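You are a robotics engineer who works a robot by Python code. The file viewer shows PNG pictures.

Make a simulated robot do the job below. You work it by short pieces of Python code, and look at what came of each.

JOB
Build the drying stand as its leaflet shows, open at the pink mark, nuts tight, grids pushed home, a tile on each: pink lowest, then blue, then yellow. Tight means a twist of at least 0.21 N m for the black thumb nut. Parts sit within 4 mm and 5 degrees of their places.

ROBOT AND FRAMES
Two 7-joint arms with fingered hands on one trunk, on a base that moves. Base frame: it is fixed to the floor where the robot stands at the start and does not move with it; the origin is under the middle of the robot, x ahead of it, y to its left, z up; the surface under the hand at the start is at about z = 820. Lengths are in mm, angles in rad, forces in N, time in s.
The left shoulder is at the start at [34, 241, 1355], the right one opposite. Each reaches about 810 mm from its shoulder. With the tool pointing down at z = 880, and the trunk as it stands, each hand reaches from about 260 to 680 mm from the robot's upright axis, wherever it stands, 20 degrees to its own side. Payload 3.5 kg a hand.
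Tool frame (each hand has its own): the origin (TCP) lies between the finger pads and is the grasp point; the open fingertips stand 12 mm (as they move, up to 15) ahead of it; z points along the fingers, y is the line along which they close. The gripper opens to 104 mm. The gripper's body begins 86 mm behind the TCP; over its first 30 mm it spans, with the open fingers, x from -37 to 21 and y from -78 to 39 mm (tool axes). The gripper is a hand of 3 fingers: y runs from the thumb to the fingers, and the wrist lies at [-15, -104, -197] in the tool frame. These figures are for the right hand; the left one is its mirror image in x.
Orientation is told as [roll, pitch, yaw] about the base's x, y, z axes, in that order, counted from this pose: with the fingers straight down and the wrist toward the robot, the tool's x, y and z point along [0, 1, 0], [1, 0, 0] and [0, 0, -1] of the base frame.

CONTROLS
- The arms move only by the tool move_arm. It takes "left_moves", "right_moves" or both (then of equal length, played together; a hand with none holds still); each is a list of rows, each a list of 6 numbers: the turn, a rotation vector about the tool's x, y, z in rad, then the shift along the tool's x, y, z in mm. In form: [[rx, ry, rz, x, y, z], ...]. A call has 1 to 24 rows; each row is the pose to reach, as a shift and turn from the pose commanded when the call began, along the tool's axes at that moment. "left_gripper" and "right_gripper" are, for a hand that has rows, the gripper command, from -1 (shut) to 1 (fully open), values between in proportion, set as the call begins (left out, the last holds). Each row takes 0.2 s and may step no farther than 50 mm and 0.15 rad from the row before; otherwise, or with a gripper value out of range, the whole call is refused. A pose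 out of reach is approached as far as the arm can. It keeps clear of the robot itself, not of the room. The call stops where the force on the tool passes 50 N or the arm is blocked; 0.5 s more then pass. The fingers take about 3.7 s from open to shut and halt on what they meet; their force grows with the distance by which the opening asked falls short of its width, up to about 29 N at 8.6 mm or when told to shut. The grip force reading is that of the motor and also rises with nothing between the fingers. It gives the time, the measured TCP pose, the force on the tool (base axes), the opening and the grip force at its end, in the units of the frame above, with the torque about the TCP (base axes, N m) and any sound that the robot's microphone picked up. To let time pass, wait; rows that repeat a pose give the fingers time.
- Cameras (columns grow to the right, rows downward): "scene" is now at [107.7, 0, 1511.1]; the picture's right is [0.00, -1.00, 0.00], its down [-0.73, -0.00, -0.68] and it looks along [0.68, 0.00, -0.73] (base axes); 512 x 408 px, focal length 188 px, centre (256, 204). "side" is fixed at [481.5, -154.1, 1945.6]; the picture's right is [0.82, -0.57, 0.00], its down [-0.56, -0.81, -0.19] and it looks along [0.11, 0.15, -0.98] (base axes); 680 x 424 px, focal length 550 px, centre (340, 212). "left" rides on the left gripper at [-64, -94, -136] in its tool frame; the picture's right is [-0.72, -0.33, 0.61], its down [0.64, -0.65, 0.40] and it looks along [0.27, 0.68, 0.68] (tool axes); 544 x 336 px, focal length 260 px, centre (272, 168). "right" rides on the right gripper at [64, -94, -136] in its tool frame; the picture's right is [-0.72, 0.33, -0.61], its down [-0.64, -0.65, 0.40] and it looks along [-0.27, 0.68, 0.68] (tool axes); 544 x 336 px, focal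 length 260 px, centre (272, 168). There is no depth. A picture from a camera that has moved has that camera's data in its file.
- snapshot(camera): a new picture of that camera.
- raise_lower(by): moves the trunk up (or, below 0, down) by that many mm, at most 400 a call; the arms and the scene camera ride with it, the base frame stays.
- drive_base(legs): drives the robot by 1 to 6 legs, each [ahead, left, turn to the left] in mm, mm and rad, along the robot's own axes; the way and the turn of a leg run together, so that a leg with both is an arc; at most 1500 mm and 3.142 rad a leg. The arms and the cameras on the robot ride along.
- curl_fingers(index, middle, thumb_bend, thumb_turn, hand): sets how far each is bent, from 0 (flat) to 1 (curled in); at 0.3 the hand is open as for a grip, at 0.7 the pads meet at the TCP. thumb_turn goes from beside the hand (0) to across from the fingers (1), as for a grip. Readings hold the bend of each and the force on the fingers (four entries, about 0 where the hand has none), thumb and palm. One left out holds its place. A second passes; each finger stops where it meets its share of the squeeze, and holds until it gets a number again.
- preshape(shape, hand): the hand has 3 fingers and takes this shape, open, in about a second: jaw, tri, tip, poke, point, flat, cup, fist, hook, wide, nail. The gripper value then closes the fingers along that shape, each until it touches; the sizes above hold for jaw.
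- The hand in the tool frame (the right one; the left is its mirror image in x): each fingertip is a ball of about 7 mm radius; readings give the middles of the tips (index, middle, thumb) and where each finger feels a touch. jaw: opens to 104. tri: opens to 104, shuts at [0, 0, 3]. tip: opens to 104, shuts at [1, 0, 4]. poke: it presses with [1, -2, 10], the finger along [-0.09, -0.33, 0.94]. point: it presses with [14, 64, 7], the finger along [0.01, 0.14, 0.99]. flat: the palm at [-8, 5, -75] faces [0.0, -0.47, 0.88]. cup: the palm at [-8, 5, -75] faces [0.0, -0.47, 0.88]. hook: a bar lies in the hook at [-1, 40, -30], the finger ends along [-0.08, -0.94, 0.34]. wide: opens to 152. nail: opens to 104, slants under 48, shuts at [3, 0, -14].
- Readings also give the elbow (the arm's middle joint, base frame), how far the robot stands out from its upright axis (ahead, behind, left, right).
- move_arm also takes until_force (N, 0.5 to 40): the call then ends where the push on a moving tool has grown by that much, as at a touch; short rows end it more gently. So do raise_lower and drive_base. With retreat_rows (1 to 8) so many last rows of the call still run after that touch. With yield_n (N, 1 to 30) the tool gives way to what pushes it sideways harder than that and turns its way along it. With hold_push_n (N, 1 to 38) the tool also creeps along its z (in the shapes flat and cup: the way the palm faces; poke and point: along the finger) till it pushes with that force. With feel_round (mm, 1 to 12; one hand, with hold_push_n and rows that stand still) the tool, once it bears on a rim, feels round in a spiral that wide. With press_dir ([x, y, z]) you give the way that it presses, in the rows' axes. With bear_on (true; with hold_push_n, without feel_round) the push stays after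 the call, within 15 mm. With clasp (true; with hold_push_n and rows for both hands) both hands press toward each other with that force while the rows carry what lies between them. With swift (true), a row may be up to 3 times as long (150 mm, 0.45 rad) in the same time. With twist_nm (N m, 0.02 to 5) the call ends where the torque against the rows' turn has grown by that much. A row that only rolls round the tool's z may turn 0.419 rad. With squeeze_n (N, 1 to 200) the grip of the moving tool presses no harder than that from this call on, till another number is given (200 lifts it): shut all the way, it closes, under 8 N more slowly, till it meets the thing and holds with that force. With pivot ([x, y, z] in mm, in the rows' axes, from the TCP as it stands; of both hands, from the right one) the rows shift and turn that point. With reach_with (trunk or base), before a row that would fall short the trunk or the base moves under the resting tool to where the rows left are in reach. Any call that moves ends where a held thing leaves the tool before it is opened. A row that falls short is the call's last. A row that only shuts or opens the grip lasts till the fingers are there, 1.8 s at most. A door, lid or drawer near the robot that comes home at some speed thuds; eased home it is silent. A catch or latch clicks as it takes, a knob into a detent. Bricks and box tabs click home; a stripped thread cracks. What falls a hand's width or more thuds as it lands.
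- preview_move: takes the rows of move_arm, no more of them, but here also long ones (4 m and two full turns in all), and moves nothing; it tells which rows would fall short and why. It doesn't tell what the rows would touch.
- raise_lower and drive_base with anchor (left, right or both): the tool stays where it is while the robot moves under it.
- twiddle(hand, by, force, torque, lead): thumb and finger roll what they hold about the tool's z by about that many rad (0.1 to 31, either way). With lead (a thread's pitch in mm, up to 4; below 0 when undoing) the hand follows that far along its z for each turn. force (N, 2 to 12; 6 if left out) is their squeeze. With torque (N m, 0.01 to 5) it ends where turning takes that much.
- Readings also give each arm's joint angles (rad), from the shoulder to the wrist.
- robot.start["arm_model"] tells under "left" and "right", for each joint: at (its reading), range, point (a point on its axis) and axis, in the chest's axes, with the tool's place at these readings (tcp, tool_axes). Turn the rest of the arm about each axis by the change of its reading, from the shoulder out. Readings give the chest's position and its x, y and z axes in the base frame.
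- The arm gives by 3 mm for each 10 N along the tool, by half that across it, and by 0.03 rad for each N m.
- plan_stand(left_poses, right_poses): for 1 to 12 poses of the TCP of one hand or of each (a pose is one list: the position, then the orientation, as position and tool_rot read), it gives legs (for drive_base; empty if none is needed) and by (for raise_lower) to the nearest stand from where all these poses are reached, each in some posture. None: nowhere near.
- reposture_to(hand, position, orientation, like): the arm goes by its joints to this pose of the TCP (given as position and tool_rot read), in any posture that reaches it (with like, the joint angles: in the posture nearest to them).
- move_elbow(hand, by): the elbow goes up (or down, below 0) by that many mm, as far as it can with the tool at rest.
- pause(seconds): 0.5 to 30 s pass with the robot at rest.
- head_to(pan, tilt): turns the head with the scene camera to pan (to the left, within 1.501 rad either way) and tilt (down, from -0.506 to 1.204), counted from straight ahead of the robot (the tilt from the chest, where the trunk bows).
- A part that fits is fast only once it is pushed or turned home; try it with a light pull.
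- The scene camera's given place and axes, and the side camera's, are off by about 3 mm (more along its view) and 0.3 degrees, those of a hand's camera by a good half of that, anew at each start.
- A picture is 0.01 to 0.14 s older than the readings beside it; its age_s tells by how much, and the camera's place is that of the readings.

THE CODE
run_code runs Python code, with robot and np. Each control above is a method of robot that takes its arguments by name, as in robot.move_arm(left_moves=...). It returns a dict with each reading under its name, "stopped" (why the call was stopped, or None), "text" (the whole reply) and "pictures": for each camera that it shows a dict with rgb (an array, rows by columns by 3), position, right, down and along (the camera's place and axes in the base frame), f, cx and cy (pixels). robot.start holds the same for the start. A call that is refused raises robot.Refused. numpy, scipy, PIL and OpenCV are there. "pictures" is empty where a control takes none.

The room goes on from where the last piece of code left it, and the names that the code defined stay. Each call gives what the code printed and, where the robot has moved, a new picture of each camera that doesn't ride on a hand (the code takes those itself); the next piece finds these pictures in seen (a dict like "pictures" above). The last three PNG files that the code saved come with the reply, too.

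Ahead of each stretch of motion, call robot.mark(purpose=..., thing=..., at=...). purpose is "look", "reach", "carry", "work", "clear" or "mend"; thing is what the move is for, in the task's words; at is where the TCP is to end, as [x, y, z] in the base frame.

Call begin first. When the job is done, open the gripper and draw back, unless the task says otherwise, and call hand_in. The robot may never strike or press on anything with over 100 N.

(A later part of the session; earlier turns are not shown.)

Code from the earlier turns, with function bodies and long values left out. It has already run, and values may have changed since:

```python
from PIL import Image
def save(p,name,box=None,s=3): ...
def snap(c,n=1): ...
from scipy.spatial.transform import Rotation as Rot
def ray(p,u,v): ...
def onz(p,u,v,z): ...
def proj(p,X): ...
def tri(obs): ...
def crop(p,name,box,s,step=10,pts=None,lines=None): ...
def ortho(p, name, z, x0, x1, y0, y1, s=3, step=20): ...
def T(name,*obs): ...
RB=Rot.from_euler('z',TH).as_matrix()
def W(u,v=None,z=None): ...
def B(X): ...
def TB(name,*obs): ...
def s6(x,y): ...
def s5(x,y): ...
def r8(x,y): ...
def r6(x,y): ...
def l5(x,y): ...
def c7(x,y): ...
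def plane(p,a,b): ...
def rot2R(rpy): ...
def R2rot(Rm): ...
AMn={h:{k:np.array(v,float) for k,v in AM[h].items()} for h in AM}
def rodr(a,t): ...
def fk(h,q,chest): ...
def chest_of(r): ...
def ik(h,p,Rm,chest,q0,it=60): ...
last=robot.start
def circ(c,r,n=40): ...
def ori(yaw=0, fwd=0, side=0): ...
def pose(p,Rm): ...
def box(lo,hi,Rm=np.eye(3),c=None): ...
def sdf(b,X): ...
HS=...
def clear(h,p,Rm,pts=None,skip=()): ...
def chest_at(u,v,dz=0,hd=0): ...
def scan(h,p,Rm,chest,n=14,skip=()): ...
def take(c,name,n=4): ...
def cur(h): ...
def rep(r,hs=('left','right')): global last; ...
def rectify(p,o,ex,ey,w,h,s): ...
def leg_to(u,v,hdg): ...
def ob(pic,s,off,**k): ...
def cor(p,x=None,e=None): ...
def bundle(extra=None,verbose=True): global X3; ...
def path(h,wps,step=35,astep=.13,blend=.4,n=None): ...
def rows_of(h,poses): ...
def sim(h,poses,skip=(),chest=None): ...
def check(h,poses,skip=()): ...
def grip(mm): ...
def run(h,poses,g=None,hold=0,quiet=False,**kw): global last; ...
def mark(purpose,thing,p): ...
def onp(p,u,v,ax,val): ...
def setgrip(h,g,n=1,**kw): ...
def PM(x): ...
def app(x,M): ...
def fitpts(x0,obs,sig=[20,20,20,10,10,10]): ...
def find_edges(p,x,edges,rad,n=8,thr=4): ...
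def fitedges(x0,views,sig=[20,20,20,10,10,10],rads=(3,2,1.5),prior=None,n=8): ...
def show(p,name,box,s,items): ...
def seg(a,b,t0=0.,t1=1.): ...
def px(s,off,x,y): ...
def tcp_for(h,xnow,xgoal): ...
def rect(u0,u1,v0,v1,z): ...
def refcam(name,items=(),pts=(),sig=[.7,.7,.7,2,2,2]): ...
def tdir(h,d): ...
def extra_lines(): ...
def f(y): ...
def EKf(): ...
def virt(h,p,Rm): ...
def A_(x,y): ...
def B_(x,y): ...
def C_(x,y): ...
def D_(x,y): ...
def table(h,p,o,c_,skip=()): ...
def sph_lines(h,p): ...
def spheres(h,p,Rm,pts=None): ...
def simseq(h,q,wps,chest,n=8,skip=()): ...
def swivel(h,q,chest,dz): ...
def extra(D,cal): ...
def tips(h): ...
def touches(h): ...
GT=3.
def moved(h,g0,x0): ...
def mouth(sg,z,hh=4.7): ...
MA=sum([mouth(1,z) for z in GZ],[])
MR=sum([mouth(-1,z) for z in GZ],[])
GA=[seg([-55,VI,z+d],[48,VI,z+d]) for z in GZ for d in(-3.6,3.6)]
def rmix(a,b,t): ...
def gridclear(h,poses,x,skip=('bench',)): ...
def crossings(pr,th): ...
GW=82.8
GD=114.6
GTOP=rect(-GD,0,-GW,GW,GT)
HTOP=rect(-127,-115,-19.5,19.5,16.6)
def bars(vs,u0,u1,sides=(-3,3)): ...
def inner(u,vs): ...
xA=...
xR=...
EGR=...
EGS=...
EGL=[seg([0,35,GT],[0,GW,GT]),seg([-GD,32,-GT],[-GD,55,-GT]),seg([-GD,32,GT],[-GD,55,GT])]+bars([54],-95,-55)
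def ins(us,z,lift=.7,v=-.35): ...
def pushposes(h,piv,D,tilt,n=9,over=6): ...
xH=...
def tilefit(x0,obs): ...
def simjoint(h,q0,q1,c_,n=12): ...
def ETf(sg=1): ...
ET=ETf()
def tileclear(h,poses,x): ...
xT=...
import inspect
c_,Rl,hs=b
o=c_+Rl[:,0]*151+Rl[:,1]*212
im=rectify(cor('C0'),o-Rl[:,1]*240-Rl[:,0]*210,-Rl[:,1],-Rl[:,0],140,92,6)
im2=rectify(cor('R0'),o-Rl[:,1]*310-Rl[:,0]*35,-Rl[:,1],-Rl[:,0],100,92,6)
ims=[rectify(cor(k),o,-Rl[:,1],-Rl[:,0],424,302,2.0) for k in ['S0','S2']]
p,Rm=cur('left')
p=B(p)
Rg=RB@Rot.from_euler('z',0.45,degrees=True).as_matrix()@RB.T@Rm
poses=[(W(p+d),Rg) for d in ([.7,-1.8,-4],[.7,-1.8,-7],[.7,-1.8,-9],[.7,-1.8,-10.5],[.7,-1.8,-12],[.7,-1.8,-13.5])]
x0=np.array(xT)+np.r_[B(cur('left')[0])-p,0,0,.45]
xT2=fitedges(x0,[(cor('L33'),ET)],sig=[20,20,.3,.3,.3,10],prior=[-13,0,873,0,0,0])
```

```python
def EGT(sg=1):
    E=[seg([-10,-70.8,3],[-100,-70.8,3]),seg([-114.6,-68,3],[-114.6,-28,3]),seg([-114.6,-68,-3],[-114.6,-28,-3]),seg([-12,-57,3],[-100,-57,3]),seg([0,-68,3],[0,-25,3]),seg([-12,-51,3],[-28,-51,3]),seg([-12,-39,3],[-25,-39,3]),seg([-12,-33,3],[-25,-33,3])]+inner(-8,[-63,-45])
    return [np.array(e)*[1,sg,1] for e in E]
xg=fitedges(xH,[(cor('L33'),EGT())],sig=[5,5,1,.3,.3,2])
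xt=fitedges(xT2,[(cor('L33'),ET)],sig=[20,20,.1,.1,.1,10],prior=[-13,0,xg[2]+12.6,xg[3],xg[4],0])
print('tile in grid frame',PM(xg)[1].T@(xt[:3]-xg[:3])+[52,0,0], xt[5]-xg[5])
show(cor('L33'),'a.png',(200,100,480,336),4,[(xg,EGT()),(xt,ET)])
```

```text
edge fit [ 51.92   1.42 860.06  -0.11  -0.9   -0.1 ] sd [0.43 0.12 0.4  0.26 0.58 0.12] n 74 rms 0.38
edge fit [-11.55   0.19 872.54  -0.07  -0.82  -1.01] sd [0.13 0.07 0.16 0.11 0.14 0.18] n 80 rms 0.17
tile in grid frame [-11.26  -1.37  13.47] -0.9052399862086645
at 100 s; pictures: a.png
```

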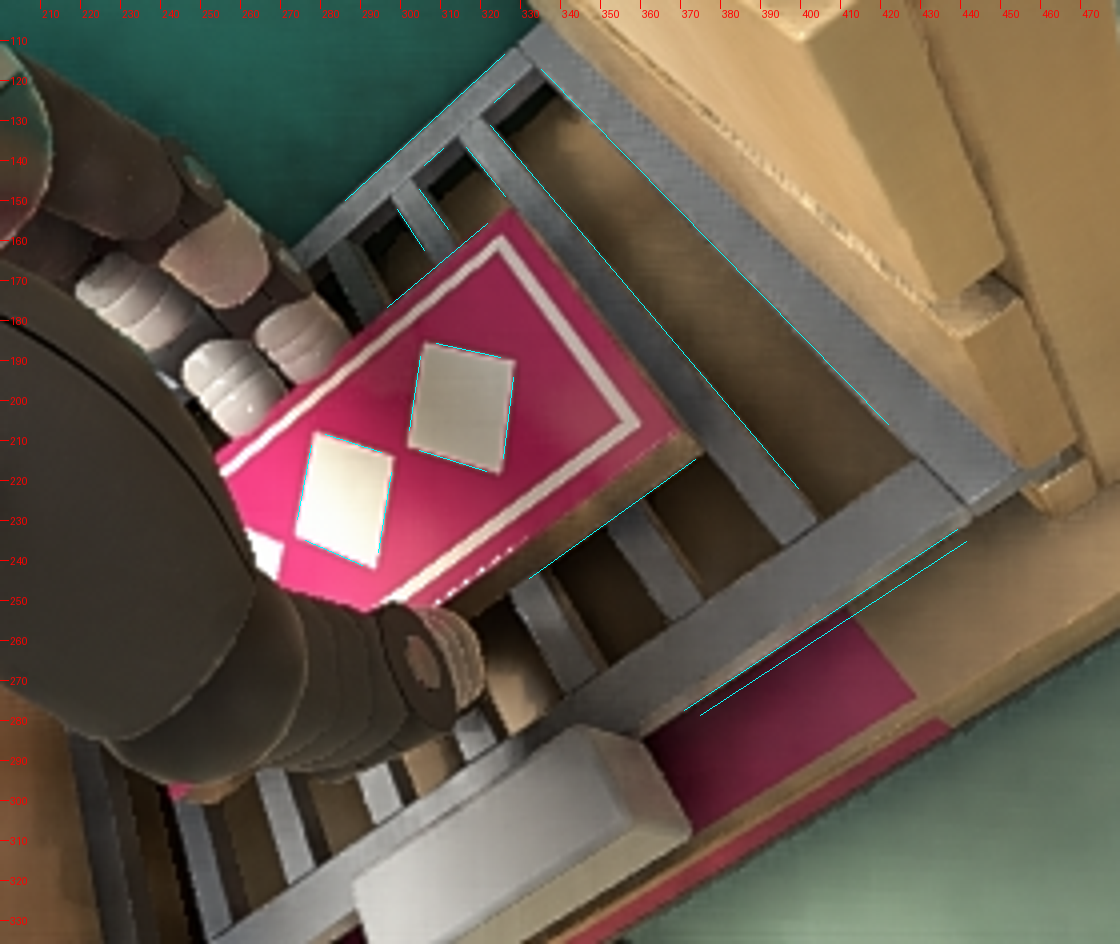

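```python
print(HS); print([ (round(a[0],2),round(a[1],2)) for a in AMn['left']['range']] if 'range' in AMn['left'] else AMn['left'].keys())
p,Rm=cur('left'); p=B(p)
c_=chest_of(last)
for oGx in [(-92,-3),(-92,-8),(-92,-12)]:
    print(oGx); o_=ori(*oGx)
    ps=path('left',[(p+[0,0,30],Rm),((-20,0,1000),Rm),((-75,60,1065),ori(-25,0)),((-150,270,1000),ori(-80,-3)),((-160,288.6,880),o_)],step=45)
    check('left',ps)
    q=np.array(last['left_joint angles'])
    for P_,R_ in ps: q,e,pts=ik('left',P_,R_,c_,q)
    simseq('left',q,[((-160.4,288.6,845.5),o_),((-165,288.6,880),o_),((-192,250,924),o_),((-192,0,924),o_),((-140,0,924),o_),((-110,0,924),o_),((-69,0,924),ori(-92,10))],c_,skip=('grids',))
```

```text
[[ -15. -104. -197.   52.]
 [ -15.  -71. -153.   39.]
 [ -15.  -52. -128.   34.]
 [ -10.  -30. -112.   30.]
 [  -8.   -5. -100.   30.]
 [  -8.   13.  -88.   28.]
 [  67. -100. -142.   16.]
 [  30.  -85. -140.   12.]
 [   0.  -30.  -75.   22.]]
[(np.float64(-1.15), np.float64(2.97)), (np.float64(-0.4), np.float64(2.57)), (np.float64(-2.57), np.float64(2.57)), (np.float64(0.03), np.float64(2.51)), (np.float64(-2.86), np.float64(2.86)), (np.float64(-2.01), np.float64(2.01)), (np.float64(-3.0), np.float64(3.0))]
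(-92, -3)
left rows 17 worst (23, 'back', 'h3', 0) ikerr 0.1 q [ 0.82  0.77 -1.44  1.09  2.05 -0.93 -1.69] elbow [-346.71  451.85 1243.93]
preview: every row is in reach
left fingertips at the last pose, as now bent (base frame): [[483.0, 223.0, 877.0], [500.0, 226.0, 876.0], [479.0, 283.0, 877.0]]
   [-160.4  288.6  845.5] worst (29, 'fan', 'wrist') end (29, 'fan', 'wrist') err 0 q [ 0.77  0.66 -1.42  0.89  2.09 -0.95 -1.82] elbow z 1223
   [-165.   288.6  880. ] worst (30, 'fan', 'wrist') end (47, 'fan', 'wrist') err 0 q [ 0.82  0.78 -1.44  1.12  2.04 -0.92 -1.68] elbow z 1245
   [-192  250  924] worst (54, 'fan', 'wrist') end (85, 'leaflet', 'h2') err 0 q [ 0.88  0.9  -1.52  1.49  1.91 -0.81 -1.38] elbow z 1271
   [-192    0  924] worst (10, 'leaflet', 'cam') end (11, 'leaflet', 'cam') err 0 q [ 0.99  0.32 -1.68  1.38  1.5  -0.66 -0.69] elbow z 1236
   [-140    0  924] worst (17, 'leaflet', 'cam') end (42, 'sideA', 'flange') err 0 q [ 0.99  0.22 -1.59  1.11  1.68 -0.75 -0.95] elbow z 1236
   [-110    0  924] worst (26, 'sideA', 'flange') end (26, 'sideA', 'flange') err 0 q [ 1.    0.14 -1.53  0.9   1.76 -0.82 -1.11] elbow z 1237
   [-69   0 924] worst (24, 'sideA', 'flange') end (24, 'sideA', 'flange') err 0 q [ 1.01  0.15 -1.56  0.94  1.64 -0.65 -1.12] elbow z 1240
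(-92, -8)
left rows 17 worst (23, 'back', 'h3', 0) ikerr 0.1 q [ 0.85  0.7  -1.45  0.96  2.08 -1.04 -1.69] elbow [-333.68  435.83 1240.47]
preview: every row is in reach
left fingertips at the last pose, as now bent (base frame): [[483.0, 223.0, 877.0], [499.0, 226.0, 875.0], [479.0, 283.0, 877.0]]
   [-160.4  288.6  845.5] worst (13, 'fan', 'wrist') end (13, 'fan', 'wrist') err 0 q [ 0.8   0.58 -1.43  0.73  2.11 -1.07 -1.83] elbow z 1219
   [-165.   288.6  880. ] worst (15, 'fan', 'wrist') end (32, 'fan', 'wrist') err 0 q [ 0.84  0.72 -1.45  1.    2.07 -1.02 -1.68] elbow z 1241
   [-192  250  924] worst (40, 'fan', 'wrist') end (93, 'leaflet', 'h2') err 0 q [ 0.9   0.86 -1.52  1.4   1.96 -0.91 -1.39] elbow z 1267
   [-192    0  924] worst (20, 'leaflet', 'cam') end (21, 'leaflet', 'cam') err 0 q [ 0.99  0.29 -1.67  1.29  1.66 -0.72 -0.8 ] elbow z 1236
   [-140    0  924] worst (27, 'leaflet', 'cam') end (33, 'sideA', 'flange') err 0 q [ 0.99  0.17 -1.57  0.98  1.8  -0.84 -1.04] elbow z 1236
   [-110    0  924] worst (20, 'sideA', 'flange') end (20, 'sideA', 'flange') err 0 q [ 1.    0.06 -1.51  0.73  1.87 -0.93 -1.2 ] elbow z 1240
   [-69   0 924] worst (21, 'sideA', 'flange') end (24, 'sideA', 'flange') err 0 q [ 1.02  0.15 -1.59  0.94  1.67 -0.63 -1.12] elbow z 1243
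(-92, -12)
left rows 17 worst (18, 'fan', 'wrist', 16) ikerr 0.1 q [ 0.87  0.64 -1.46  0.84  2.1  -1.13 -1.69] elbow [-322.69  419.77 1237.18]
preview: every row is in reach
left fingertips at the last pose, as now bent (base frame): [[482.0, 223.0, 878.0], [499.0, 226.0, 874.0], [479.0, 283.0, 877.0]]
   [-160.4  288.6  845.5] worst (1, 'fan', 'wrist') end (1, 'fan', 'wrist') err 0 q [ 0.83  0.48 -1.43  0.54  2.13 -1.18 -1.86] elbow z 1216
   [-165.   288.6  880. ] worst (3, 'fan', 'wrist') end (21, 'fan', 'wrist') err 0 q [ 0.86  0.66 -1.46  0.88  2.1  -1.11 -1.68] elbow z 1238
   [-192  250  924] worst (29, 'fan', 'wrist') end (84, 'fan', 'wrist') err 0 q [ 0.91  0.81 -1.52  1.32  2.   -0.98 -1.39] elbow z 1264
   [-192    0  924] worst (29, 'leaflet', 'cam') end (30, 'leaflet', 'cam') err 0 q [ 0.99  0.26 -1.65  1.2   1.77 -0.78 -0.87] elbow z 1235
   [-140    0  924] worst (26, 'sideA', 'flange') end (26, 'sideA', 'flange') err 0 q [ 1.    0.12 -1.56  0.86  1.89 -0.92 -1.1 ] elbow z 1237
   [-110    0  924] worst (17, 'sideA', 'flange') end (17, 'sideA', 'flange') err 0 q [ 1.01 -0.03 -1.49  0.52  1.95 -1.03 -1.3 ] elbow z 1244
   [-69   0 924] worst (19, 'sideA', 'flange') end (24, 'sideA', 'flange') err 0 q [ 1.03  0.15 -1.62  0.94  1.7  -0.62 -1.13] elbow z 1245
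at 100 s; pictures: scene, side
```

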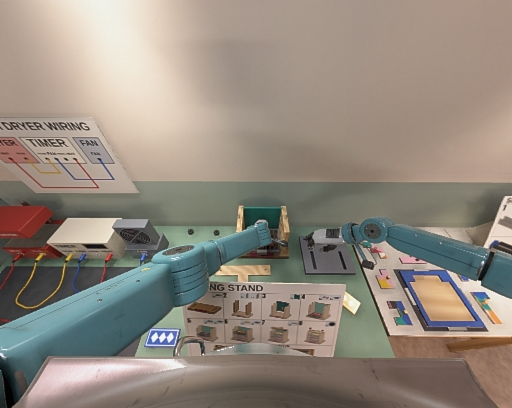

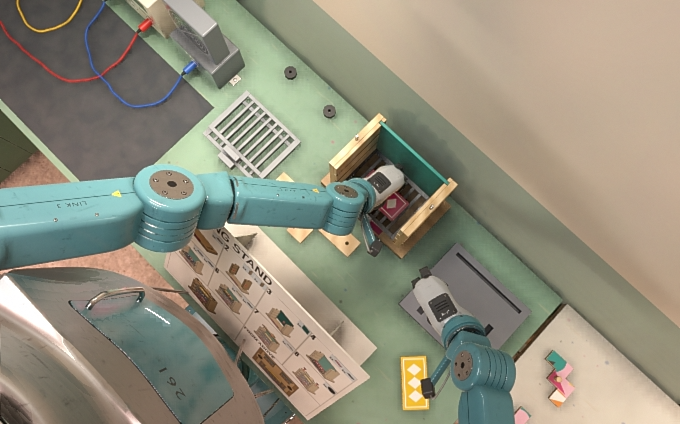

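```python
for fw,sd in [(10,0),(12,-15)]:
    o_=ori(-179.9,fw,sd); print(fw,sd)
    ps=path('left',[(p+[0,0,30],Rm),((-20,0,1000),Rm),((-75,60,1065),ori(-30,0)),((-150,200,1030),ori(-100,5)),((-160,288,940),ori(-165,fw,sd)),((-160,288.6,880),o_)],step=45)
    check('left',ps)
    q=np.array(last['left_joint angles'])
    for P_,R_ in ps: q,e,pts=ik('left',P_,R_,c_,q)
    simseq('left',q,[((-160.4,288.6,843),o_),((-165,288.6,880),o_),((-192,250,922),o_),((-192,0,922),o_),((-140,0,922),o_),((-110,0,922),ori(-179.9,20,sd)),((-69,0,920),ori(-179.9,30,sd))],c_,skip=('grids',))
    simseq('left',q,[((-178,288.6,837),o_),((-178,288.6,880),o_),((-192,250,970),o_),((-192,0,970),o_),((-140,0,970),o_),((-110,0,970),ori(-179.9,fw,sd)),((-69,0,968),ori(-179.9,22,sd))],c_,skip=('grids',))
```

```text
10 0
left rows 28 worst (23, 'back', 'h3', 0) ikerr 0.0 q [ 1.03  0.52 -1.73  1.05  1.6  -1.36 -2.61] elbow [-287.15  387.67 1256.5 ]
preview: every row is in reach
left fingertips at the last pose, as now bent (base frame): [[457.0, 252.0, 872.0], [460.0, 236.0, 872.0], [516.0, 258.0, 883.0]]
   [-160.4  288.6  843. ] worst (55, 'fan', 'cam') end (55, 'fan', 'cam') err 0 q [ 0.97  0.42 -1.73  0.84  1.61 -1.31 -2.71] elbow z 1234
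   [-165.   288.6  880. ] worst (56, 'fan', 'cam') end (59, 'fan', 'cam') err 0 q [ 1.03  0.53 -1.73  1.08  1.6  -1.35 -2.59] elbow z 1257
   [-192  250  922] worst (56, 'leaflet', 'h3') end (56, 'leaflet', 'h3') err 0 q [ 1.09  0.6  -1.74  1.4   1.58 -1.39 -2.34] elbow z 1276
   [-192    0  922] worst (36, 'gusL', 'h3') end (56, 'leaflet', 'h3') err 0 q [ 1.05 -0.14 -1.71  0.82  1.6  -1.43 -2.18] elbow z 1251
   [-140    0  922] worst (61, 'leaflet', 'h3') end (61, 'sideB', 'flange') err 13 q [ 1.06 -0.31 -1.67  0.37  1.63 -1.49 -2.46] elbow z 1264
   [-110    0  922] worst (60, 'sideB', 'flange') end (60, 'sideB', 'flange') err 10 q [ 1.06 -0.4  -1.66  0.2   1.52 -1.36 -2.52] elbow z 1270
   [-69   0 920] worst (51, 'sideB', 'h1') end (51, 'sideB', 'h1') err 2 q [ 1.07 -0.4  -1.68  0.2   1.44 -1.21 -2.5 ] elbow z 1270
   [-178.   288.6  837. ] worst (57, 'fan', 'cam') end (64, 'fan', 'cam') err 0 q [ 0.95  0.46 -1.74  0.94  1.59 -1.28 -2.66] elbow z 1233
   [-178.   288.6  880. ] worst (64, 'fan', 'cam') end (65, 'fan', 'cam') err 0 q [ 1.03  0.57 -1.74  1.16  1.59 -1.34 -2.54] elbow z 1258
   [-192  250  970] worst (34, 'leaflet', 'h3') end (34, 'leaflet', 'h3') err 0 q [ 1.17  0.67 -1.71  1.55  1.61 -1.46 -2.27] elbow z 1299
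   [-192    0  970] worst (30, 'leaflet', 'h3') end (32, 'leaflet', 'h3') err 0 q [ 1.14 -0.06 -1.68  1.03  1.64 -1.48 -2.05] elbow z 1272
   [-140    0  970] worst (38, 'leaflet', 'h3') end (80, 'leaflet', 'h3') err 0 q [ 1.16 -0.23 -1.66  0.57  1.67 -1.55 -2.34] elbow z 1283
   [-110    0  970] worst (73, 'sideB', 'thumb') end (73, 'sideB', 'thumb') err 25 q [ 1.18 -0.21 -1.65  0.57  1.69 -1.56 -2.36] elbow z 1289
   [-69   0 968] worst (67, 'sideB', 'h3') end (67, 'sideB', 'h3') err 21 q [ 1.19 -0.37 -1.75  0.26  1.66 -1.41 -2.51] elbow z 1295
12 -15
left rows 28 worst (23, 'back', 'h3', 0) ikerr 0.0 q [ 0.96  0.63 -1.59  1.06  1.73 -1.29 -2.87] elbow [-309.76  418.47 1252.1 ]
preview: every row is in reach
left fingertips at the last pose, as now bent (base frame): [[458.0, 250.0, 869.0], [461.0, 234.0, 874.0], [516.0, 259.0, 884.0]]
   [-160.4  288.6  843. ] worst (26, 'fan', 'cam') end (27, 'fan', 'cam') err 0 q [ 0.9   0.53 -1.59  0.85  1.74 -1.26 -2.99] elbow z 1231
   [-165.   288.6  880. ] worst (27, 'fan', 'cam') end (30, 'fan', 'cam') err 0 q [ 0.96  0.65 -1.6   1.09  1.72 -1.28 -2.86] elbow z 1253
   [-192  250  922] worst (36, 'fan', 'cam') end (63, 'leaflet', 'h3') err 0 q [ 1.01  0.74 -1.61  1.43  1.68 -1.28 -2.6 ] elbow z 1271
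   [-192    0  922] worst (31, 'gusL', 'h3') end (54, 'leaflet', 'h3') err 0 q [ 1.01  0.09 -1.63  1.1   1.61 -1.25 -2.26] elbow z 1239
   [-140    0  922] worst (43, 'sideA', 'cam') end (43, 'sideA', 'cam') err 0 q [ 1.04 -0.06 -1.58  0.71  1.68 -1.33 -2.5 ] elbow z 1249
   [-110    0  922] worst (44, 'sideA', 'cam') end (48, 'sideA', 'thumb') err 0 q [ 1.06 -0.04 -1.6   0.76  1.61 -1.21 -2.45] elbow z 1253
   [-69   0 920] worst (36, 'sideA', 'thumb') end (36, 'sideA', 'thumb') err 0 q [ 1.07 -0.05 -1.63  0.74  1.52 -1.07 -2.41] elbow z 1255
   [-178.   288.6  837. ] worst (28, 'fan', 'cam') end (41, 'fan', 'cam') err 0 q [ 0.88  0.57 -1.6   0.94  1.72 -1.22 -2.94] elbow z 1230
   [-178.   288.6  880. ] worst (41, 'fan', 'cam') end (41, 'fan', 'cam') err 0 q [ 0.95  0.69 -1.6   1.17  1.71 -1.26 -2.82] elbow z 1254
   [-192  250  970] worst (44, 'leaflet', 'h3') end (44, 'leaflet', 'h3') err 0 q [ 1.08  0.81 -1.59  1.58  1.7  -1.34 -2.51] elbow z 1294
   [-192    0  970] worst (28, 'leaflet', 'h3') end (30, 'leaflet', 'h3') err 0 q [ 1.09  0.15 -1.61  1.27  1.64 -1.3  -2.14] elbow z 1259
   [-140    0  970] worst (36, 'leaflet', 'h3') end (73, 'sideA', 'thumb') err 0 q [ 1.12  0.03 -1.57  0.95  1.69 -1.37 -2.35] elbow z 1268
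   [-110    0  970] worst (57, 'sideA', 'thumb') end (57, 'sideA', 'thumb') err 0 q [ 1.14 -0.08 -1.54  0.67  1.72 -1.42 -2.51] elbow z 1276
   [-69   0 968] worst (49, 'sideA', 'thumb') end (49, 'sideA', 'thumb') err 0 q [ 1.16 -0.08 -1.57  0.68  1.64 -1.28 -2.49] elbow z 1280
at 100 s; pictures: scene, side
```

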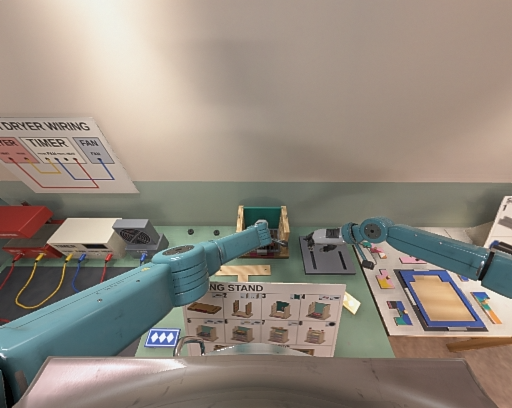

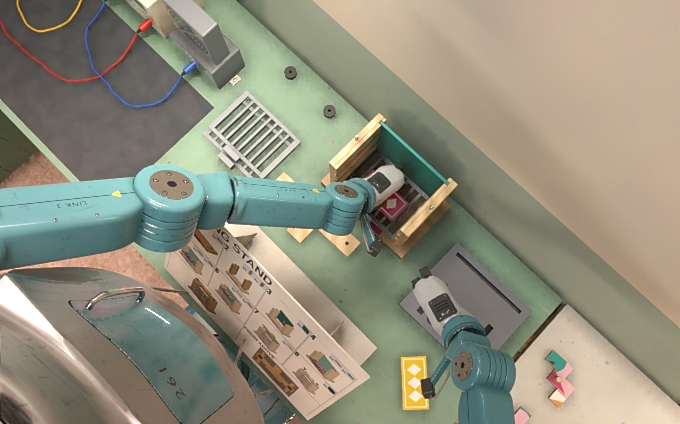

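```python
print(last['text'][:2500]); print('----'); print(robot.start['text'][:1500])
def PS(p,Rm): return [float(a) for a in np.r_[W(np.array(p,float)),R2rot(Rm)]]
for nm,L in dict(grid=[((-160,288,843),ori(-179.9,8,-8)),((-69,0,922),ori(-179.9,8,-8))],bar=[((-128,114,832),ori(-179.9)),((1,-38,1013),ori(0))],nuts=[((56,332,830),ori(60)),((51,210,830),ori(60)),((1,-90,1022),ori(0))],nuts0=[((56,332,830),ori(0)),((51,210,830),ori(0)),((1,-90,1022),ori(0))]).items():
    r=robot.plan_stand(left_poses=[PS(*a) for a in L]); print(nm,r['text'][:400])
```

```text
time: 99.9
left_position: [689.5, -3.7, 874.2]
left_tool_rot: [0.004, -0.025, 0.188]
left_contact_force: [-0.1, 1.3, 0.1]
left_torque: [-0.05, 0.01, 0.02]
left_finger_gap: 44.0
left_grasp_force: 10.3
left_shape: jaw
left_bend: [0.54, 0.54, 0.53, 1.0]
left_finger forces: [5.8, 4.1, 0.0, 0.1, 10.1, 0.0]
left_fingertips: [[-5.4, 28.6, 4.3], [10.3, 28.4, 4.0], [0.0, -32.0, 3.5]]
left_touch: [[-5.9, 23.0, 3.3], [10.6, 23.1, 3.5], [0.0, -26.6, 3.0]]
left_joint angles: [0.86, -0.246, -1.431, 0.422, 0.204, -0.696, 1.267]
left_elbow: [365.5, 100.0, 1220.6]
right_position: [632.8, -212.1, 963.9]
right_tool_rot: [-0.162, -0.053, 1.453]
right_contact_force: [-0.2, 0.8, -0.5]
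right_torque: [0.0, 0.02, -0.02]
right_finger_gap: 16.3
right_grasp_force: 0.2
right_shape: jaw
right_bend: [0.64, 0.64, 0.64, 1.0]
right_finger forces: [0.0, 0.0, 0.0, 0.1, 0.0, 0.0]
right_fingertips: [[6.1, 15.2, 3.8], [-10.7, 14.4, 4.2], [-0.1, -17.2, 2.8]]
right_joint angles: [0.824, 0.934, -1.339, 1.592, 1.552, -0.555, -0.92]
right_elbow: [423.3, -505.3, 1268.3]
left joints allow a turn about the tool's z of: [0.524, 0.0]
trunk travel left (down, up): [-501.0, 253.0]
robot x, y, heading: [159.6, -84.4, 0.195]
stands out: [600.0, 240.0, 305.0, 536.0]
chest position: [166.2, -83.6, 1407.1]
chest axes: [[0.9802, 0.1966, -0.0225], [-0.1967, 0.9805, -0.0001], [0.022, 0.0045, 0.9997]]
head pan, tilt: [0.0, 0.822]
stopped in row 6 (left hand): the force on the tool changed by as much as was asked; the commanded pose now lies on the row's line, as far along as the tool got
----
time: 0.0
left_position: [404.7, 177.8, 1108.3]
left_tool_rot: [0.001, 0.001, 0.002]
left_contact_force: [0.1, 0.5, -0.2]
left_torque: [-0.01, 0.0, -0.04]
left_finger_gap: 103.7
left_grasp_force: 0.0
left_shape: jaw
left_bend: [0.3, 0.3, 0.3, 0.97]
left_finger forces: [0.0, 0.0, 0.1, 0.1, 0.0, 0.0]
left_fingertips: [[-6.2, 58.2, 3.1], [11.1, 60.0, 3.5], [-0.5, -58.9, 1.6]]
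left_joint angles: [0.391, 0.215, -0.312, 2.354, 0.115, -2.005, 0.412]
left_elbow: [163.7, 299.5, 1084.0]
right_position: [437.4, -194.6, 1077.8]
right_tool_rot: [0.002, -0.001, 0.0]
right_contact_force: [0.4, 0.5, 0.8]
right_torque: [0.02, 0.04, 0.0]
right_finger_gap: 103.6
right_grasp_force: 0.1
right_shape: jaw
right_bend: [0.3, 0.3, 0.3, 0.97]
right_finger forces: [0.1, 0.0, 0.0, 0.0, 0.1, 0.1]
right_fingertips: [[5.1, 57.8, 4.0], [-11.3, 59.0, 3.9], [-0.1, -59.2, 2.4]]
right_joint angles: [0.321, 0.11, -0.175, 2.222, 0.042, -1.843, 0.213]
right_elbow: [145.9, -270.8, 1074.5]
trunk travel left (down, up): [-450.0, 304.0]
robot x, y, heading: [-1.0, -4.5, 0.001]
stands out: [512.0, 240.0, 358.0, 323.0]
chest position: [14.3, 0.1, 1355.9]
chest axes: [[0.9992, 0.0, -0.0391], [0.0, 1.0, 0.0], [0.0391, 0.0, 0.9992]]
head pan, tilt: [0.0, 0.822]
grid legs: [[0.0, -75.0, 0.0], [0.0, 0.0, -0.262]]
by: -200.0
bar legs: []
by: -300.0
nuts legs: [[0.0, 0.0, -0.262]]
by: -200.0
nuts0 legs: [[0.0, 0.0, -0.262]]
by: -200.0
at 100 s; pictures: scene, side
```

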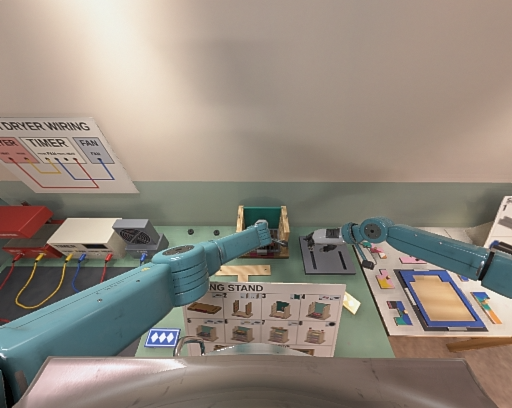

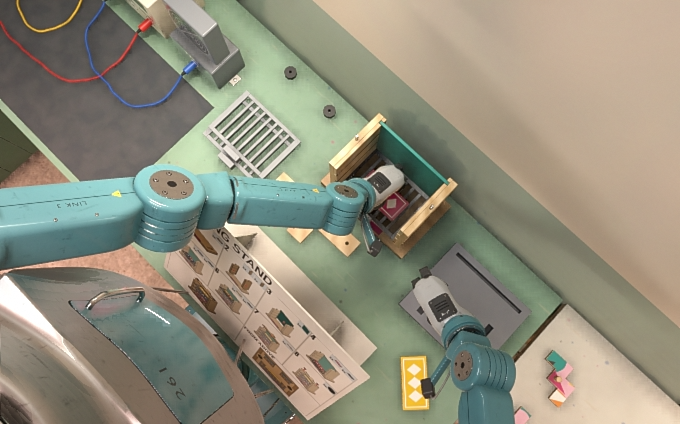

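```python
def chest_by(by):
    c=chest_of(last); Q=RB@Rot.from_euler('y',-by*.00034).as_matrix()@RB.T
    return (c[0]+RB@np.array([-by*.17,0,by]),Q@c[1])
o_=ori(-179.9,8,-8)
ps=path('left',[(p+[0,0,30],Rm),((-20,0,1000),Rm),((-75,60,1065),ori(-30,0)),((-150,200,1040),ori(-100,5)),((-160,288.6,980),o_)],step=45)
check('left',ps)
q=np.array(last['left_joint angles'])
for P_,R_ in ps: q,e,pts=ik('left',P_,R_,c_,q)
for by in (-100,-130):
    print('BY',by); c2=chest_by(by)
    q2=simseq('left',q,[((-160.4,288.6,843),o_),((-165,288.6,880),o_),((-192,250,922),o_),((-192,0,922),o_),((-140,0,922),o_),((-110,0,922),o_),((-69,0,920),ori(-179.9,12,-8))],c2,skip=('grids',))
    print(' tile'); q3=simseq('left',q2,[((-90,10,980),ori(-179.9,12,-8)),((-170,200,1000),ori(-130,0)),((-220,330,960),ori(-60,0)),((-352,324,900),ori(0,0)),((-352,324,832),ori(0,0)),((-235,322,895),ori(0)),((-125,318,1000),ori(0)),((-60,190,1062),ori(0)),((-18,0,1062),ori(0)),((-11,0,922),ori(0))],c2,skip=('grids',))
    print(' bar'); q4=simseq('left',q2,[((-128,114,950),ori(-179.9)),((-128,114,832),ori(-179.9)),((-128,114,1000),ori(-179.9)),((-120,80,1070),ori(-90)),((1,-38,1050),ori(0)),((1,-38,1013),ori(0))],c2,skip=('grids',))
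    print(' nuts'); q5=simseq('left',q4,[((0,100,1080),ori(20)),((51,210,1000),ori(50)),((51,210,830),ori(50)),((56,332,830),ori(50))],c2,skip=('grids',))
    print(' right'); qr=np.array(last['right_joint angles'])
    simseq('right',qr,[((-105,-195,963),ori(72,10)),((-231,-298,900),ori(135)),((-231,-298,832),ori(135)),((-150,-280,1000),ori(80)),((-60,-150,1065),ori(20)),((-11,0,1060),ori(0)),((-11,0,970),ori(0))],c2)
```

```text
1284
   [-352  324  900] worst (83, 'leaflet', 'h3') end (85, 'leaflet', 'h3') err 10 q [ 0.82  1.5  -2.14  2.51 -0.52 -1.07  1.88] elbow z 1262
   [-352  324  832] worst (65, 'bench', 'thumb') end (65, 'bench', 'thumb') err 0 q [ 0.75  1.3  -2.16  2.3  -0.58 -1.11  2.02] elbow z 1216
   [-235  322  895] worst (30, 'leaflet', 'cam') end (30, 'leaflet', 'cam') err 0 q [ 1.09  1.35 -1.99  2.35 -0.03 -0.98  1.67] elbow z 1249
   [-125  318 1000] worst (19, 'leaflet', 'cam') end (61, 'leaflet', 'cam') err 0 q [ 1.46  1.28 -1.81  2.25  0.63 -1.02  1.28] elbow z 1281
   [ -60  190 1062] worst (67, 'leaflet', 'cam') end (120, 'wall', 'h3') err 0 q [ 1.59  0.8  -1.69  2.07  0.84 -1.3   1.4 ] elbow z 1294
   [ -18    0 1062] worst (78, 'wall', 'h3') end (78, 'wall', 'h3') err 0 q [ 1.57  0.16 -1.65  1.55  0.87 -1.39  1.48] elbow z 1286
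   [-11   0 922] worst (23, 'back', 'h3') end (23, 'back', 'h3') err 0 q [ 1.33  0.08 -1.8   1.31  0.65 -1.16  1.55] elbow z 1211
 bar
   [-128  114  950] worst (-1, 'sideA', 'thumb') end (23, 'sideA', 'thumb') err 0 q [ 1.31  0.19 -1.57  1.06  1.82 -1.78 -2.25] elbow z 1211
   [-128  114  832] worst (-36, 'sideA', 'j7') end (-36, 'sideA', 'j7') err 0 q [ 1.12 -0.05 -1.65  0.49  1.71 -1.65 -2.6 ] elbow z 1159
   [-128  114 1000] worst (-34, 'sideA', 'j7') end (61, 'sideA', 'thumb') err 0 q [ 1.38  0.23 -1.52  1.16  1.88 -1.84 -2.16] elbow z 1233
   [-120   80 1070] worst (69, 'sideA', 'thumb') end (132, 'sideA', 'thumb') err 0 q [ 1.42  0.65 -1.43  1.8   1.72 -1.04 -0.52] elbow z 1258
   [   1  -38 1050] worst (59, 'wall', 'h3') end (59, 'wall', 'h3') err 0 q [ 1.47  0.01 -1.56  1.32  0.79 -1.39  1.37] elbow z 1260
   [   1  -38 1013] worst (59, 'wall', 'h3') end (59, 'wall', 'h3') err 0 q [ 1.41  0.   -1.6   1.28  0.73 -1.33  1.4 ] elbow z 1241
 nuts
   [   0  100 1080] worst (60, 'wall', 'h3') end (64, 'wall', 'h3') err 0 q [ 1.51  0.34 -1.51  1.63  0.81 -1.63  1.6 ] elbow z 1273
   [  51  210 1000] worst (20, 'wall', 'h3') end (20, 'wall', 'h3') err 0 q [ 1.38  0.35 -1.54  1.26  0.74 -1.61  1.82] elbow z 1236
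   [ 51 210 830] worst (-22, 'sideA', 'cam') end (-22, 'sideA', 'cam') err 0 q [ 1.12  0.12 -1.63  0.71  0.6  -1.19  1.84] elbow z 1156
   [ 56 332 830] worst (-7, 'sideA', 'cam') end (15, 'wall', 'h3') err 0 q [ 1.12  0.39 -1.62  0.82  0.63 -1.06  1.73] elbow z 1164
 right
   [-105 -195  963] worst (66, 'leaflet', 'cam') end (66, 'leaflet', 'cam') err 0 q [ 0.98  1.1  -1.28  1.9   1.47 -0.71 -0.66] elbow z 1215
   [-231 -298  900] worst (86, 'leaflet', 'h3') end (86, 'leaflet', 'h3') err 0 q [ 0.94  1.12 -1.36  1.65  1.87 -1.39 -1.97] elbow z 1210
   [-231 -298  832] worst (65, 'bench', 'thumb') end (65, 'bench', 'thumb') err 0 q [ 0.85  1.   -1.4   1.45  1.84 -1.3  -2.09] elbow z 1178
   [-150 -280 1000] worst (84, 'rack', 'thumb') end (120, 'leaflet', 'h3') err 0 q [ 1.04  1.28 -1.23  1.82  1.93 -1.02 -1.08] elbow z 1253
   [ -60 -150 1065] worst (95, 'leaflet', 'cam') end (118, 'wall', 'h3') err 0 q [ 1.26  0.89 -1.27  2.05  0.91 -1.22  0.82] elbow z 1238
   [ -11    0 1060] worst (71, 'wall', 'h3') end (71, 'wall', 'h3') err 0 q [ 1.32  0.28 -1.34  1.64  0.66 -1.54  1.26] elbow z 1222
   [-11   0 970] worst (48, 'back', 'h3') end (48, 'back', 'h3') err 0 q [ 1.18  0.27 -1.44  1.54  0.52 -1.37  1.31] elbow z 1181
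BY -130
   [-160.4  288.6  843. ] worst (31, 'fan', 'cam') end (34, 'fan', 'cam') err 0 q [ 1.17  0.78 -1.61  1.46  1.7  -1.49 -2.53] elbow z 1169
   [-165.   288.6  880. ] worst (34, 'fan', 'cam') end (36, 'fan', 'cam') err 0 q [ 1.22  0.84 -1.59  1.58  1.73 -1.54 -2.47] elbow z 1185
   [-192  250  922] worst (43, 'fan', 'cam') end (62, 'leaflet', 'h3') err 0 q [ 1.27  0.85 -1.57  1.79  1.76 -1.56 -2.26] elbow z 1198
   [-192    0  922] worst (37, 'gusL', 'h3') end (50, 'leaflet', 'fore') err 0 q [ 1.28  0.13 -1.57  1.42  1.75 -1.49 -1.91] elbow z 1169
   [-140    0  922] worst (48, 'sideA', 'cam') end (48, 'sideA', 'cam') err 0 q [ 1.3   0.04 -1.55  1.14  1.77 -1.56 -2.1 ] elbow z 1177
   [-110    0  922] worst (36, 'studA', 'cam') end (36, 'studA', 'cam') err 0 q [ 1.32 -0.03 -1.54  0.92  1.78 -1.6  -2.23] elbow z 1183
   [-69   0 920] worst (30, 'studA', 'cam') end (31, 'studA', 'cam') err 0 q [ 1.35 -0.13 -1.55  0.68  1.75 -1.6  -2.38] elbow z 1192
 tile
   [-90  10 980] worst (38, 'studA', 'cam') end (59, 'sideA', 'thumb') err 0 q [ 1.43  0.03 -1.5   1.05  1.8  -1.64 -2.16] elbow z 1215
   [-170  200 1000] worst (46, 'sideA', 'thumb') end (68, 'leaflet', 'h3') err 0 q [ 1.32  0.85 -1.39  1.76  1.99 -1.43 -1.42] elbow z 1211
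   [-220  330  960] worst (58, 'leaflet', 'h3') end (99, 'leaflet', 'h3') err 0 q [ 1.07  1.59 -1.47  2.21  1.68 -0.62 -0.63] elbow z 1267
   [-352  324  900] worst (83, 'leaflet', 'h3') end (85, 'leaflet', 'h3') err 45 q [ 1.23  1.61 -2.52  2.51 -0.57 -0.95  1.88] elbow z 1252
   [-352  324  832] worst (65, 'bench', 'thumb') end (65, 'bench', 'thumb') err 35 q [ 1.09  1.33 -2.51  2.41 -0.58 -1.17  2.05] elbow z 1210
   [-235  322  895] worst (30, 'leaflet', 'cam') end (30, 'leaflet', 'cam') err 0 q [ 1.5   1.38 -2.34  2.44  0.03 -1.01  1.69] elbow z 1245
   [-125  318 1000] worst (19, 'leaflet', 'cam') end (61, 'leaflet', 'cam') err 0 q [ 1.87  1.29 -2.15  2.31  0.72 -1.01  1.32] elbow z 1285
   [ -60  190 1062] worst (67, 'leaflet', 'cam') end (120, 'wall', 'h3') err 0 q [ 1.92  0.77 -1.97  2.11  0.98 -1.18  1.51] elbow z 1331
   [ -18    0 1062] worst (78, 'wall', 'h3') end (78, 'wall', 'h3') err 0 q [ 1.83  0.13 -1.86  1.58  1.09 -1.26  1.59] elbow z 1325
   [-11   0 922] worst (23, 'back', 'h3') end (23, 'back', 'h3') err 0 q [ 1.56  0.05 -2.02  1.4   0.85 -1.09  1.7 ] elbow z 1241
 bar
   [-128  114  950] worst (-1, 'sideA', 'thumb') end (23, 'sideA', 'thumb') err 0 q [ 1.36  0.23 -1.55  1.16  1.87 -1.81 -2.18] elbow z 1195
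   [-128  114  832] worst (-36, 'sideA', 'j7') end (-36, 'sideA', 'j7') err 0 q [ 1.18  0.07 -1.64  0.78  1.75 -1.67 -2.43] elbow z 1141
   [-128  114 1000] worst (-34, 'sideA', 'j7') end (61, 'sideA', 'thumb') err 0 q [ 1.44  0.26 -1.51  1.23  1.93 -1.87 -2.1 ] elbow z 1218
   [-120   80 1070] worst (69, 'sideA', 'thumb') end (132, 'sideA', 'thumb') err 0 q [ 1.51  0.66 -1.44  1.83  1.77 -1.06 -0.48] elbow z 1248
   [   1  -38 1050] worst (59, 'wall', 'h3') end (59, 'wall', 'h3') err 0 q [ 1.59  0.02 -1.61  1.36  0.9  -1.39  1.41] elbow z 1262
   [   1  -38 1013] worst (59, 'wall', 'h3') end (59, 'wall', 'h3') err 0 q [ 1.53  0.01 -1.65  1.34  0.85 -1.34  1.44] elbow z 1242
 nuts
   [   0  100 1080] worst (60, 'wall', 'h3') end (64, 'wall', 'h3') err 0 q [ 1.65  0.35 -1.58  1.66  0.94 -1.62  1.64] elbow z 1279
   [  51  210 1000] worst (20, 'wall', 'h3') end (20, 'wall', 'h3') err 0 q [ 1.51  0.38 -1.63  1.33  0.86 -1.62  1.86] elbow z 1237
   [ 51 210 830] worst (-22, 'sideA', 'cam') end (-22, 'sideA', 'cam') err 0 q [ 1.22  0.21 -1.74  0.92  0.71 -1.28  1.92] elbow z 1151
   [ 56 332 830] worst (-7, 'sideA', 'cam') end (15, 'wall', 'h3') err 0 q [ 1.24  0.47 -1.75  1.01  0.71 -1.13  1.81] elbow z 1161
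 right
   [-105 -195  963] worst (46, 'rack', 'thumb') end (66, 'leaflet', 'cam') err 0 q [ 1.04  1.14 -1.26  1.97  1.49 -0.76 -0.61] elbow z 1197
   [-231 -298  900] worst (86, 'leaflet', 'h3') end (86, 'leaflet', 'h3') err 0 q [ 0.98  1.17 -1.33  1.74  1.89 -1.43 -1.91] elbow z 1193
   [-231 -298  832] worst (65, 'bench', 'thumb') end (65, 'bench', 'thumb') err 0 q [ 0.89  1.07 -1.38  1.57  1.84 -1.33 -2.03] elbow z 1163
   [-150 -280 1000] worst (84, 'rack', 'thumb') end (120, 'leaflet', 'h3') err 0 q [ 1.09  1.32 -1.2   1.88  1.94 -1.07 -1.03] elbow z 1233
   [ -60 -150 1065] worst (95, 'leaflet', 'cam') end (118, 'wall', 'h3') err 0 q [ 1.33  0.9  -1.25  2.08  0.98 -1.27  0.82] elbow z 1221
   [ -11    0 1060] worst (71, 'wall', 'h3') end (71, 'wall', 'h3') err 0 q [ 1.4   0.29 -1.34  1.67  0.73 -1.58  1.28] elbow z 1213
   [-11   0 970] worst (48, 'back', 'h3') end (48, 'back', 'h3') err 0 q [ 1.26  0.29 -1.44  1.6   0.58 -1.43  1.33] elbow z 1169
at 100 s; pictures: scene, side
```

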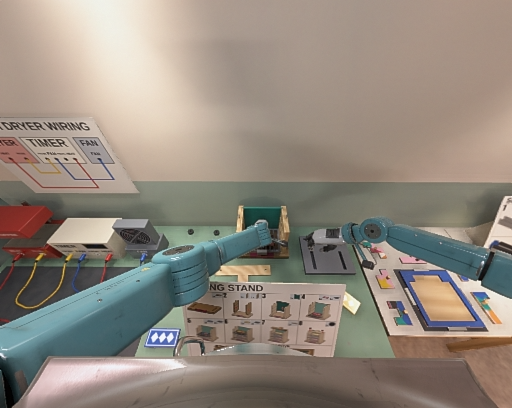

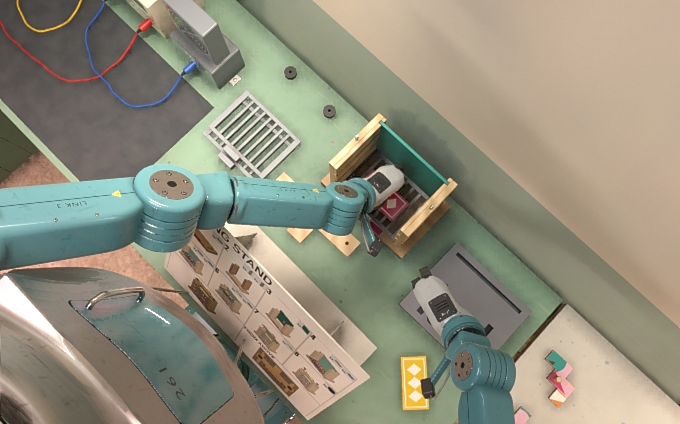

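```python
print(B(cor('R33')['position']),B(cor('s32')['position']))
x2=np.array([-72,-.4,909,0,0,0]); x3=np.array([-72,-.4,957,0,0,0])
show(cor('R33'),'a.png',(0,0,544,336),2,[(x2,GTOP+HTOP),(x3,GTOP+HTOP),(xA,MA+GA),(xR,MR)])
take('side','S33',6)
show(cor('S33'),'b.png',(180,60,480,330),4,[(x2,GTOP+HTOP),(np.array([-37.8,288.8,829.2,0,0,0]),GTOP+HTOP)])
c2=chest_by(-80)
q2=simseq('left',q,[((-160.4,288.6,843),o_),((-165,288.6,880),o_),((-192,250,922),o_),((-192,0,922),o_),((-140,0,922),o_),((-110,0,922),o_),((-69,0,921),o_)],c2,skip=('grids',))
q2=simseq('left',q,[((-178,288.6,837),o_),((-192,250,970),o_),((-192,0,970),o_),((-110,0,970),o_),((-69,0,969),o_)],c2,skip=('grids',))
print(np.array(MA).round(1),np.array(GA).round(1),np.array(MR).round(1),xA,xR)
```

```text
[-215.06 -264.14 1081.8 ] [-241.99 -107.3  1944.85]
   [-160.4  288.6  843. ] worst (32, 'fan', 'cam') end (34, 'fan', 'cam') err 0 q [ 1.08  0.68 -1.63  1.25  1.68 -1.42 -2.64] elbow z 1194
   [-165.   288.6  880. ] worst (34, 'fan', 'cam') end (36, 'fan', 'cam') err 0 q [ 1.14  0.75 -1.62  1.4   1.69 -1.47 -2.57] elbow z 1213
   [-192  250  922] worst (43, 'fan', 'cam') end (62, 'leaflet', 'h3') err 0 q [ 1.18  0.79 -1.61  1.65  1.7  -1.49 -2.35] elbow z 1227
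   [-192    0  922] worst (37, 'gusL', 'h3') end (58, 'leaflet', 'h3') err 0 q [ 1.18  0.09 -1.6   1.27  1.69 -1.45 -2.03] elbow z 1196
   [-140    0  922] worst (48, 'sideA', 'cam') end (48, 'sideA', 'cam') err 0 q [ 1.21 -0.02 -1.58  0.95  1.73 -1.52 -2.24] elbow z 1206
   [-110    0  922] worst (36, 'studA', 'cam') end (36, 'studA', 'cam') err 0 q [ 1.23 -0.14 -1.57  0.66  1.74 -1.57 -2.4 ] elbow z 1213
   [-69   0 921] worst (27, 'studA', 'cam') end (27, 'studA', 'cam') err 23 q [ 1.27 -0.27 -1.64  0.33  1.82 -1.58 -2.6 ] elbow z 1226
   [-178.   288.6  837. ] worst (33, 'fan', 'cam') end (44, 'fan', 'cam') err 0 q [ 1.06  0.71 -1.64  1.33  1.66 -1.39 -2.61] elbow z 1193
   [-192  250  970] worst (41, 'leaflet', 'h3') end (41, 'leaflet', 'h3') err 0 q [ 1.26  0.83 -1.57  1.75  1.76 -1.57 -2.28] elbow z 1247
   [-192    0  970] worst (32, 'leaflet', 'h3') end (34, 'leaflet', 'h3') err 0 q [ 1.26  0.12 -1.57  1.38  1.75 -1.5  -1.95] elbow z 1220
   [-110    0  970] worst (43, 'leaflet', 'h3') end (62, 'sideA', 'thumb') err 0 q [ 1.31 -0.06 -1.55  0.85  1.79 -1.61 -2.28] elbow z 1235
   [-69   0 969] worst (42, 'wall', 'wrist') end (42, 'wall', 'wrist') err 7 q [ 1.34 -0.29 -1.54  0.31  1.78 -1.69 -2.58] elbow z 1248
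[[[-65.2 -12.8  13. ]
  [-65.2  -5.6  13. ]]

 [[-65.2  -5.6  13. ]
  [-65.2  -5.6  22.4]]

 [[-65.2 -12.8  22.4]
  [-65.2  -5.6  22.4]]

 [[-65.2 -12.8  61.1]
  [-65.2  -5.6  61.1]]

 [[-65.2  -5.6  61.1]
  [-65.2  -5.6  70.5]]

 [[-65.2 -12.8  70.5]
  [-65.2  -5.6  70.5]]

 [[-65.2 -12.8 109.2]
  [-65.2  -5.6 109.2]]

 [[-65.2  -5.6 109.2]
  [-65.2  -5.6 118.6]]

 [[-65.2 -12.8 118.6]
  [-65.2  -5.6 118.6]]] [[[-55.  -12.8  14.1]
  [ 48.  -12.8  14.1]]

 [[-55.  -12.8  21.3]
  [ 48.  -12.8  21.3]]

 [[-55.  -12.8  62.2]
  [ 48.  -12.8  62.2]]

 [[-55.  -12.8  69.4]
  [ 48.  -12.8  69.4]]

 [[-55.  -12.8 110.3]
  [ 48.  -12.8 110.3]]

 [[-55.  -12.8 117.5]
  [ 48.  -12.8 117.5]]] [[[-65.2  12.8  13. ]
  [-65.2   5.6  13. ]]

 [[-65.2   5.6  13. ]
  [-65.2   5.6  22.4]]

 [[-65.2  12.8  22.4]
  [-65.2   5.6  22.4]]

 [[-65.2  12.8  61.1]
  [-65.2   5.6  61.1]]

 [[-65.2   5.6  61.1]
  [-65.2   5.6  70.5]]

 [[-65.2  12.8  70.5]
  [-65.2   5.6  70.5]]

 [[-65.2  12.8 109.2]
  [-65.2   5.6 109.2]]

 [[-65.2   5.6 109.2]
  [-65.2   5.6 118.6]]

 [[-65.2  12.8 118.6]
  [-65.2   5.6 118.6]]] [  1.49  89.44 843.19   0.     0.04  -0.56] [  1.01 -90.36 842.98   0.07  -0.05   0.19]
at 100 s; pictures: a.png, b.png
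```

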